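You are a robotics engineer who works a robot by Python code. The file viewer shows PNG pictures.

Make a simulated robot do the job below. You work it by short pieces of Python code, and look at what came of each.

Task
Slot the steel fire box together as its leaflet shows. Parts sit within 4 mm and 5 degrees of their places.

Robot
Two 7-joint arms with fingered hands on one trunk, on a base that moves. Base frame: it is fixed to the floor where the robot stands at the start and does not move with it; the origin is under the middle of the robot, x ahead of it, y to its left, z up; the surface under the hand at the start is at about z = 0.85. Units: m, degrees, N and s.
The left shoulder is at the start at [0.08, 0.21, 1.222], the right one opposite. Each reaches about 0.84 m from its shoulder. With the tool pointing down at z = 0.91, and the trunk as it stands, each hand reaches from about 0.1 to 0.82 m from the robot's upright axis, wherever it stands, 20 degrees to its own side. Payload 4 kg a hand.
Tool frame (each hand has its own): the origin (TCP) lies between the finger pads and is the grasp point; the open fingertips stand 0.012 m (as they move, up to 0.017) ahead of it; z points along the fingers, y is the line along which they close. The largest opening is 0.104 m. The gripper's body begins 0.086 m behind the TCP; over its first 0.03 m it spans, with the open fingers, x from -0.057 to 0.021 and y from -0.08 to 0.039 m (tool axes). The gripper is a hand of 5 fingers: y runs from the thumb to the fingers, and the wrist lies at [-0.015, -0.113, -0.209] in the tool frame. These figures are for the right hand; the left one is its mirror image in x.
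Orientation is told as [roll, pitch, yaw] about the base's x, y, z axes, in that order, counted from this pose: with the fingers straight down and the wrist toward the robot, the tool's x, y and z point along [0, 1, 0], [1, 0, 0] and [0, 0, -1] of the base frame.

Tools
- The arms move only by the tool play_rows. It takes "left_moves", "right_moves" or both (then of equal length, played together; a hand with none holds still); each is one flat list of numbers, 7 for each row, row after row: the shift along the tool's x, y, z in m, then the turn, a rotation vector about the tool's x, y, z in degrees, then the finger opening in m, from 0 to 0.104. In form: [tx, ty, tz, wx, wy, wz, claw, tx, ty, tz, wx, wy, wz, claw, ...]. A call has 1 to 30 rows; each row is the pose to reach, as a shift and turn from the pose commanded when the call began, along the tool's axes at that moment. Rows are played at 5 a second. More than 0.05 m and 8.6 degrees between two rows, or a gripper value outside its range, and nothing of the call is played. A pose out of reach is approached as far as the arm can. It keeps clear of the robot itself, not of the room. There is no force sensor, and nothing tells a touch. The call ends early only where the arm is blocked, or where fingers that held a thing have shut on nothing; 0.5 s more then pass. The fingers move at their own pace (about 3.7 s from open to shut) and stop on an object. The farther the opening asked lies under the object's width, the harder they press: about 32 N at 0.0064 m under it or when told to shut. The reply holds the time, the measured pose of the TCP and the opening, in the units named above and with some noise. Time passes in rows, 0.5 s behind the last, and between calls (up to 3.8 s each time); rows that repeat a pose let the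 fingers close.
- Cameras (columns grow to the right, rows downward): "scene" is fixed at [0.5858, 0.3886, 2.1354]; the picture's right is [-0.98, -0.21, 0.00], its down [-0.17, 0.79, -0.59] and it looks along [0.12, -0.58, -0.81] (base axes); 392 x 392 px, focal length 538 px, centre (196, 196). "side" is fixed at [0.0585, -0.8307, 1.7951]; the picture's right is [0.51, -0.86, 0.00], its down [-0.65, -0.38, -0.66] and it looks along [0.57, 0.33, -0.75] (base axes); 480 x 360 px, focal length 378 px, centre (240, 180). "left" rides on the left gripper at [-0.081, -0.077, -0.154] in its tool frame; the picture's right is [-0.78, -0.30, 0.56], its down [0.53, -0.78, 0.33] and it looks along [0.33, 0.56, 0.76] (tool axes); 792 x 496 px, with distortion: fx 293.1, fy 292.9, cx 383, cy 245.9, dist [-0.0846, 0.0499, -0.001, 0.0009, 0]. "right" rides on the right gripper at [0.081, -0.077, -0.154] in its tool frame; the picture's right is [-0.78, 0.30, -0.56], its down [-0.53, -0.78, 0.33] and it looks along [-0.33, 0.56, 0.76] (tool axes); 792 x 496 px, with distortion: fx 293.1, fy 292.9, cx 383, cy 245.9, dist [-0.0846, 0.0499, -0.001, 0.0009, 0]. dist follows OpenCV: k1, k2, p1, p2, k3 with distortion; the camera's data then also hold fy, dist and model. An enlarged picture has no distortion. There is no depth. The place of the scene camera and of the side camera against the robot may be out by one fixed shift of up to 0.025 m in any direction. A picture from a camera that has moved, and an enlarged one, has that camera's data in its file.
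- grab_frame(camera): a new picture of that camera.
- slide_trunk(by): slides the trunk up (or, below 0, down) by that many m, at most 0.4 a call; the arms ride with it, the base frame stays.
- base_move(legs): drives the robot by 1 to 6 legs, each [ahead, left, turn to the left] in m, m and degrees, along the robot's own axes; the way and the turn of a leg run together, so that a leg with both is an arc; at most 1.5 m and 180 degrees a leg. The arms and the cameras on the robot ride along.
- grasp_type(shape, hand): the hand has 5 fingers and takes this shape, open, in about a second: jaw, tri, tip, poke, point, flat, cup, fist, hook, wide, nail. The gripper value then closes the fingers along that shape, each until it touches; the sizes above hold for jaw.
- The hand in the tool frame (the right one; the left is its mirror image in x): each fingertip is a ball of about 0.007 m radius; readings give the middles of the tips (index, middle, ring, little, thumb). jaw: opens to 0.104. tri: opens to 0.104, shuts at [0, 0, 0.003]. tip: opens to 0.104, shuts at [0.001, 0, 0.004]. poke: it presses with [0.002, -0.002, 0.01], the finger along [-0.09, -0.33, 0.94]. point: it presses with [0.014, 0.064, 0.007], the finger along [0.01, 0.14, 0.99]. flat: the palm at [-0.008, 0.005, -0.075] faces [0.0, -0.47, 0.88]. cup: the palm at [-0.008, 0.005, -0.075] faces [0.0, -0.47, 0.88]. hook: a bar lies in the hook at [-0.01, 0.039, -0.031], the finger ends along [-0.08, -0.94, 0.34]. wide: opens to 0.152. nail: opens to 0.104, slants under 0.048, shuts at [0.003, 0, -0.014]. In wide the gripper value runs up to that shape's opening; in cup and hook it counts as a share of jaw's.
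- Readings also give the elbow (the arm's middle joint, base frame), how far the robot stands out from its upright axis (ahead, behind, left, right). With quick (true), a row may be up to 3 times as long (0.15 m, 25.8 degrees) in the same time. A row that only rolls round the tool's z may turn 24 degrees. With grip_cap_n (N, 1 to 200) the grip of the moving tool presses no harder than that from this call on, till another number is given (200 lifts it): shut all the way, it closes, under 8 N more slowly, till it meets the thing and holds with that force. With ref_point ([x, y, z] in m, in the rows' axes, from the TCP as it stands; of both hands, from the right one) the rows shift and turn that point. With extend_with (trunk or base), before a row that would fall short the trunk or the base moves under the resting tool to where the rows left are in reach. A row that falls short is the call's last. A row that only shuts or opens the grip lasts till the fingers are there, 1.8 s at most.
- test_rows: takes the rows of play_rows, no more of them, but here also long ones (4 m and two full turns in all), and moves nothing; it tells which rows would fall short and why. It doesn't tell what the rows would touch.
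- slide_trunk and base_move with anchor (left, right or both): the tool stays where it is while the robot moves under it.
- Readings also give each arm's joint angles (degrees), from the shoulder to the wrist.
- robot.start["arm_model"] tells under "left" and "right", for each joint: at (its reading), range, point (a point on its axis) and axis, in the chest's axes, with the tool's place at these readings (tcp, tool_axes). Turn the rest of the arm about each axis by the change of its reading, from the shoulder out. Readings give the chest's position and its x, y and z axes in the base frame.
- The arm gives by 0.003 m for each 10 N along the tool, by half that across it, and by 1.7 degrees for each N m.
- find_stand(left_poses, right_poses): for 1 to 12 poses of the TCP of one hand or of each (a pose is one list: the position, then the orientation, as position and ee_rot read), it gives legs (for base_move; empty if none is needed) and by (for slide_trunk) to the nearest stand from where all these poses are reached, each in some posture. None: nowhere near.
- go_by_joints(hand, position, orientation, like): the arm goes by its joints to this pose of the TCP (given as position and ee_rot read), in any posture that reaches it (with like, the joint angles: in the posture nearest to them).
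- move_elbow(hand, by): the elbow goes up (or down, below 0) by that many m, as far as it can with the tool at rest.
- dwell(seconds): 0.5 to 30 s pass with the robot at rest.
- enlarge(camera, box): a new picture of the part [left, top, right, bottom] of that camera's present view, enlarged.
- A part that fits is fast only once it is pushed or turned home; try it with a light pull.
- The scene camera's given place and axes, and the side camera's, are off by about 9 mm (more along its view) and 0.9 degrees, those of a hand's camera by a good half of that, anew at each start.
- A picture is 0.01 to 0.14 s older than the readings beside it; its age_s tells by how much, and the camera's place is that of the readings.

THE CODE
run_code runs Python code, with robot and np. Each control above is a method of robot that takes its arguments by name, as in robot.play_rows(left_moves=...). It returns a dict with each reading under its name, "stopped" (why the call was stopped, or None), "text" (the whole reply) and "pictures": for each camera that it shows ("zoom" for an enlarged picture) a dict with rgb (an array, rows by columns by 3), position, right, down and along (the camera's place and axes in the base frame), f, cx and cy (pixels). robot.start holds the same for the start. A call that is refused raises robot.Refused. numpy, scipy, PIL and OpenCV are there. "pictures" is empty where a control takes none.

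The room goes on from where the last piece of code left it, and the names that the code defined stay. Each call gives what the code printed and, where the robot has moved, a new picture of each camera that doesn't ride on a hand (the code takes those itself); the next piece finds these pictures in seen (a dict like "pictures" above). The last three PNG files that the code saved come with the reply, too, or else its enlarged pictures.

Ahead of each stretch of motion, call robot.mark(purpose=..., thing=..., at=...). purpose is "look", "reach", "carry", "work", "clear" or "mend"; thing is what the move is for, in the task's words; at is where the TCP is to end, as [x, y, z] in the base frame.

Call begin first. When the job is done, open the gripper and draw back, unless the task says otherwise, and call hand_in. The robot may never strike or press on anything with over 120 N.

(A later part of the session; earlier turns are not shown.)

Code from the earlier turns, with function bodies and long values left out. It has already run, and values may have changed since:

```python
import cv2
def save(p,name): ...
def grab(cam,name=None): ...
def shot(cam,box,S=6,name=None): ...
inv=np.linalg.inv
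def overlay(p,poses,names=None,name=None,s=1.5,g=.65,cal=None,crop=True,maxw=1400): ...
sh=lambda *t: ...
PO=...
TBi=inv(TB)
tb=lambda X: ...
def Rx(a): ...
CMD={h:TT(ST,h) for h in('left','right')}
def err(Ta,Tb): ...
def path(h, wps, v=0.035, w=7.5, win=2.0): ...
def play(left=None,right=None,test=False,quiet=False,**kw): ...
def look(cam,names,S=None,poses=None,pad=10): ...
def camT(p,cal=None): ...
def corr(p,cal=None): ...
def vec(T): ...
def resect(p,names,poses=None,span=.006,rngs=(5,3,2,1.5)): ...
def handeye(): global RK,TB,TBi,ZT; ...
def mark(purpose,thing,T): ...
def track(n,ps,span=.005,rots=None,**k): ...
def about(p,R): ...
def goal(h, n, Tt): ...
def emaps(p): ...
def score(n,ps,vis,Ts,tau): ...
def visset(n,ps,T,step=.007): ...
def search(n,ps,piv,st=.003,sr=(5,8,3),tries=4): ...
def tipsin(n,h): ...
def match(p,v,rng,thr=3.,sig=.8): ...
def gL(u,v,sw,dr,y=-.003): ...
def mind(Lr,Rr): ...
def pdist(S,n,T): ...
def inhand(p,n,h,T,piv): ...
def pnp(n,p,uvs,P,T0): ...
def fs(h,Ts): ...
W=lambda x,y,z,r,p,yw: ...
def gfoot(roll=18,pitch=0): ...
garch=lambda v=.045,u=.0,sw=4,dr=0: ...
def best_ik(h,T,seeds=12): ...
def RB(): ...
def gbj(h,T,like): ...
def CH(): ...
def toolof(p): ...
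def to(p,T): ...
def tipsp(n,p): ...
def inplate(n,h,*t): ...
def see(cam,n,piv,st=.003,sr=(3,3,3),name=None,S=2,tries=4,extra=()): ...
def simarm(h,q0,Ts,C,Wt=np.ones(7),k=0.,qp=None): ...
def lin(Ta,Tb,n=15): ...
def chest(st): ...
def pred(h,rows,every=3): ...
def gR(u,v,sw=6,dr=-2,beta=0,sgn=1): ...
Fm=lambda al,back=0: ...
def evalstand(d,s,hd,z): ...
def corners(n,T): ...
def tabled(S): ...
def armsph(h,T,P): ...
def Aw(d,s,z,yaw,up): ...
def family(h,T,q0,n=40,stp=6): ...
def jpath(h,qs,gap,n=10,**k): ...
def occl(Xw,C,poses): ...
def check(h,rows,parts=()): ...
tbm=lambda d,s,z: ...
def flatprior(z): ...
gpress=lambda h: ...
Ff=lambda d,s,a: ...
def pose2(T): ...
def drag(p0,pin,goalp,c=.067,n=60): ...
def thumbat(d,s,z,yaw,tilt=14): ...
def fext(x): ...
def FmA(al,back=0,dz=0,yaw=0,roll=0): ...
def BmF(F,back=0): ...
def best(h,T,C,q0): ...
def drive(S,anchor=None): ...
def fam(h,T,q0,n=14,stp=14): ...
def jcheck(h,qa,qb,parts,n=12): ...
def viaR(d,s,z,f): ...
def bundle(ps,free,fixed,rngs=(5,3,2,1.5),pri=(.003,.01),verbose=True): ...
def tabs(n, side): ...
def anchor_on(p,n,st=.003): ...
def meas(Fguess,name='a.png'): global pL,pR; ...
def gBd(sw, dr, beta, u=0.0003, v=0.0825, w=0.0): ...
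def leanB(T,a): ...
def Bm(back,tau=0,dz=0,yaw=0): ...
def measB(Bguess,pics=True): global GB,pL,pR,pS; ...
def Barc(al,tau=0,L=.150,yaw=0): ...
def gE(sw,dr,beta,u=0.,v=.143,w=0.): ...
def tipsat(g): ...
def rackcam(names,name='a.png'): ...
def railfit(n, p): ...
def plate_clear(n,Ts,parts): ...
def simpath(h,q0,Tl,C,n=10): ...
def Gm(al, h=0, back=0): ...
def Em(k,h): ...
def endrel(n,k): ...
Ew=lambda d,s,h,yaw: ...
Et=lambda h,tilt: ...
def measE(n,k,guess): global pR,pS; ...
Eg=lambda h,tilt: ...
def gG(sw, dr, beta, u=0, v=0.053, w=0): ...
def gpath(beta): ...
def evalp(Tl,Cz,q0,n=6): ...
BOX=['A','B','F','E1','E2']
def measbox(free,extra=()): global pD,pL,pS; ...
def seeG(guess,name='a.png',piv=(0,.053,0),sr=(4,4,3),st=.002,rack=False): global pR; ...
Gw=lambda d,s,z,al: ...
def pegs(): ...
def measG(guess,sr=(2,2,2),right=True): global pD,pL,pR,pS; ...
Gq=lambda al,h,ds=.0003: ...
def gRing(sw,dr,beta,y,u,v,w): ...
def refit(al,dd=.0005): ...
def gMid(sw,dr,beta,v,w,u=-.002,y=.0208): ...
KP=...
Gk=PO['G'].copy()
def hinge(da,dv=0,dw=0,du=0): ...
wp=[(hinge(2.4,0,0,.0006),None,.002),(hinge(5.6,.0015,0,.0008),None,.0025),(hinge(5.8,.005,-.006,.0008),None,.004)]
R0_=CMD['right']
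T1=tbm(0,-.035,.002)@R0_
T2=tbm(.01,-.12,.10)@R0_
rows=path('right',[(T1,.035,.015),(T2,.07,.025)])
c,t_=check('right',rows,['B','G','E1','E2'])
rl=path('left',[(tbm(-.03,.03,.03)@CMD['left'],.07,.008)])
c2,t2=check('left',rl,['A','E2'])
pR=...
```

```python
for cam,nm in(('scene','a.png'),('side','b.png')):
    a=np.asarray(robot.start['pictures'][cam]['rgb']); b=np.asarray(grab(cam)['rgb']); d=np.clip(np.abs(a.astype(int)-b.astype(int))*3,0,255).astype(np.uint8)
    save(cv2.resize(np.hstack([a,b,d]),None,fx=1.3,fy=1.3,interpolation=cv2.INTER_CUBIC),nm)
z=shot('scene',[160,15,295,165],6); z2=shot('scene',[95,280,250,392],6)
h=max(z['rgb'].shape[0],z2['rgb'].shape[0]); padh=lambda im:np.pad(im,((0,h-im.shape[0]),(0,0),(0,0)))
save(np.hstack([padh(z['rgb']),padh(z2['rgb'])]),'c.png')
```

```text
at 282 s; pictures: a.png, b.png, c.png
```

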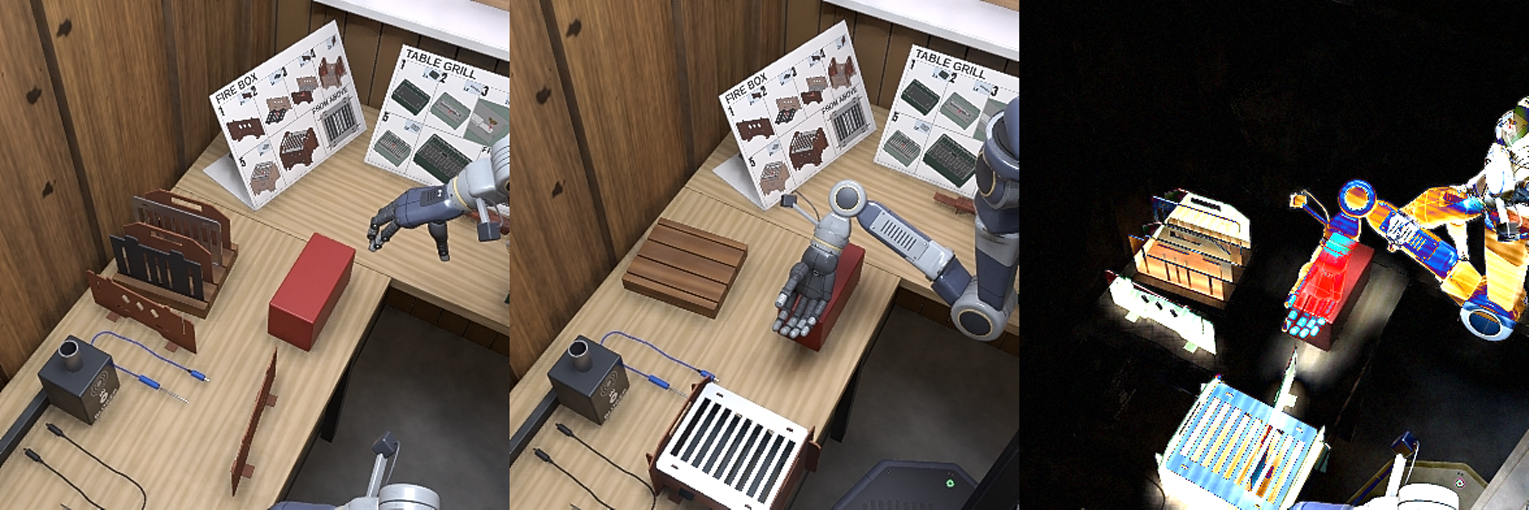

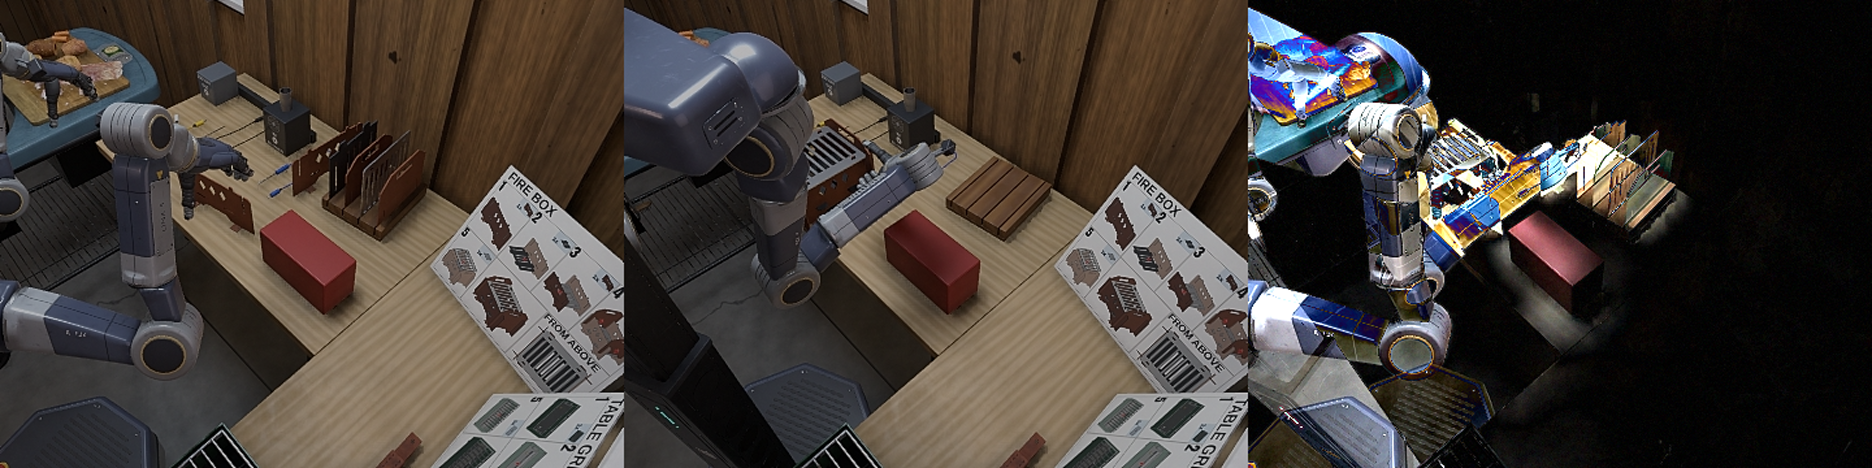

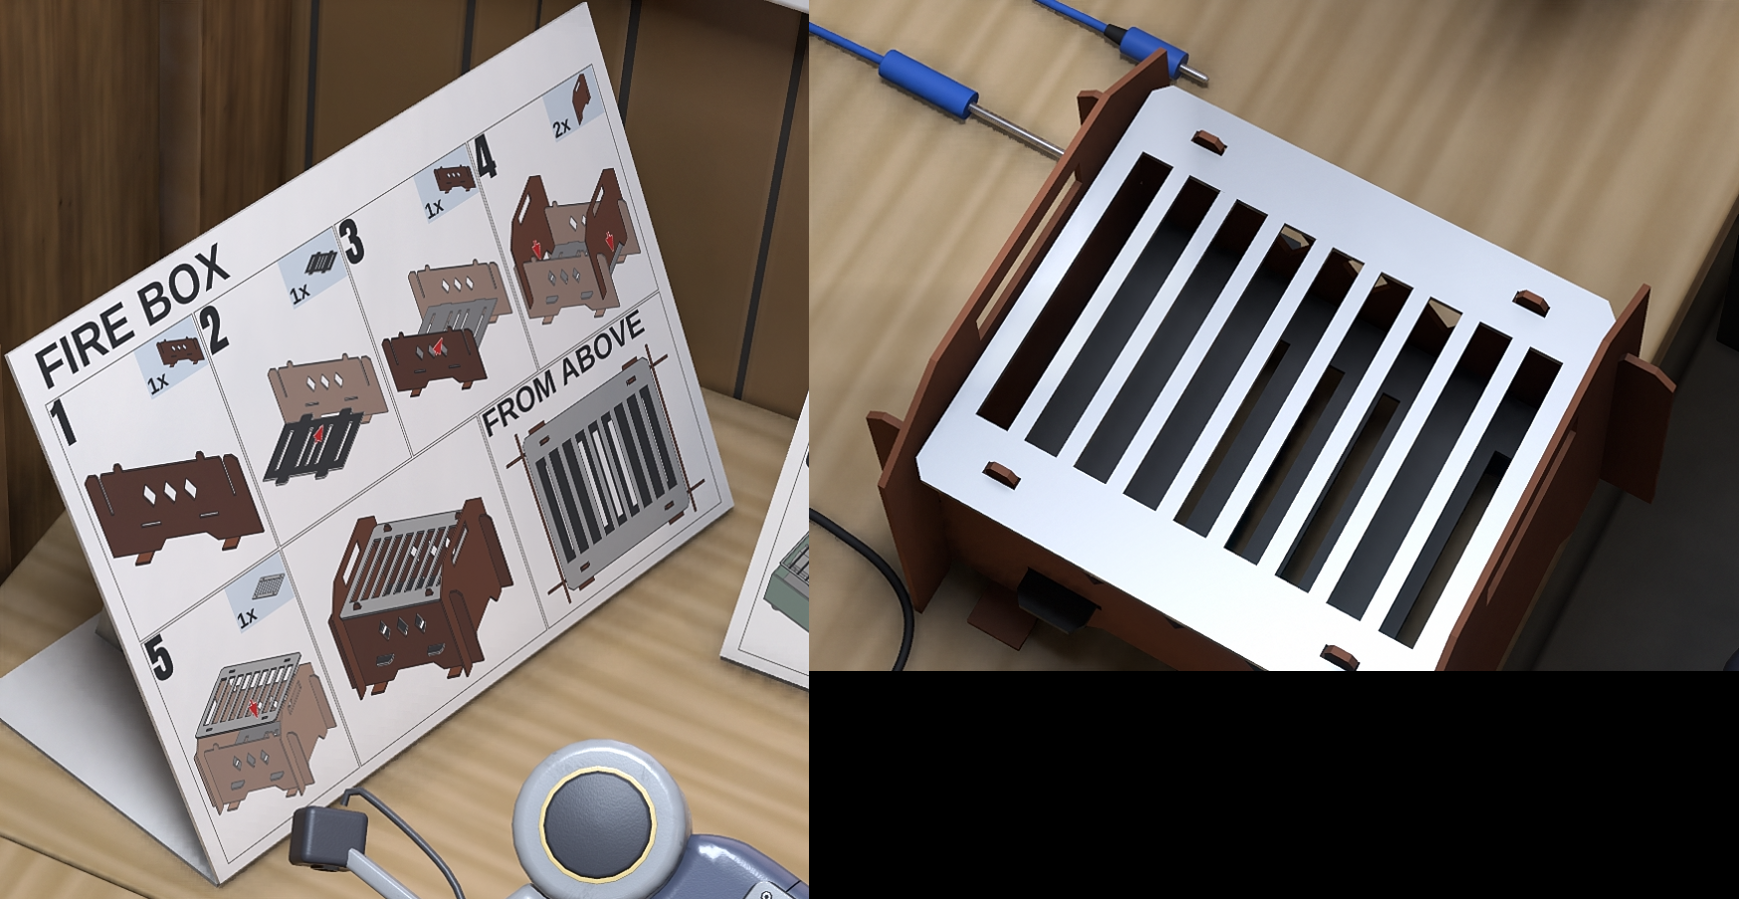

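Request:
hand_in()

```text
Handed in.
```

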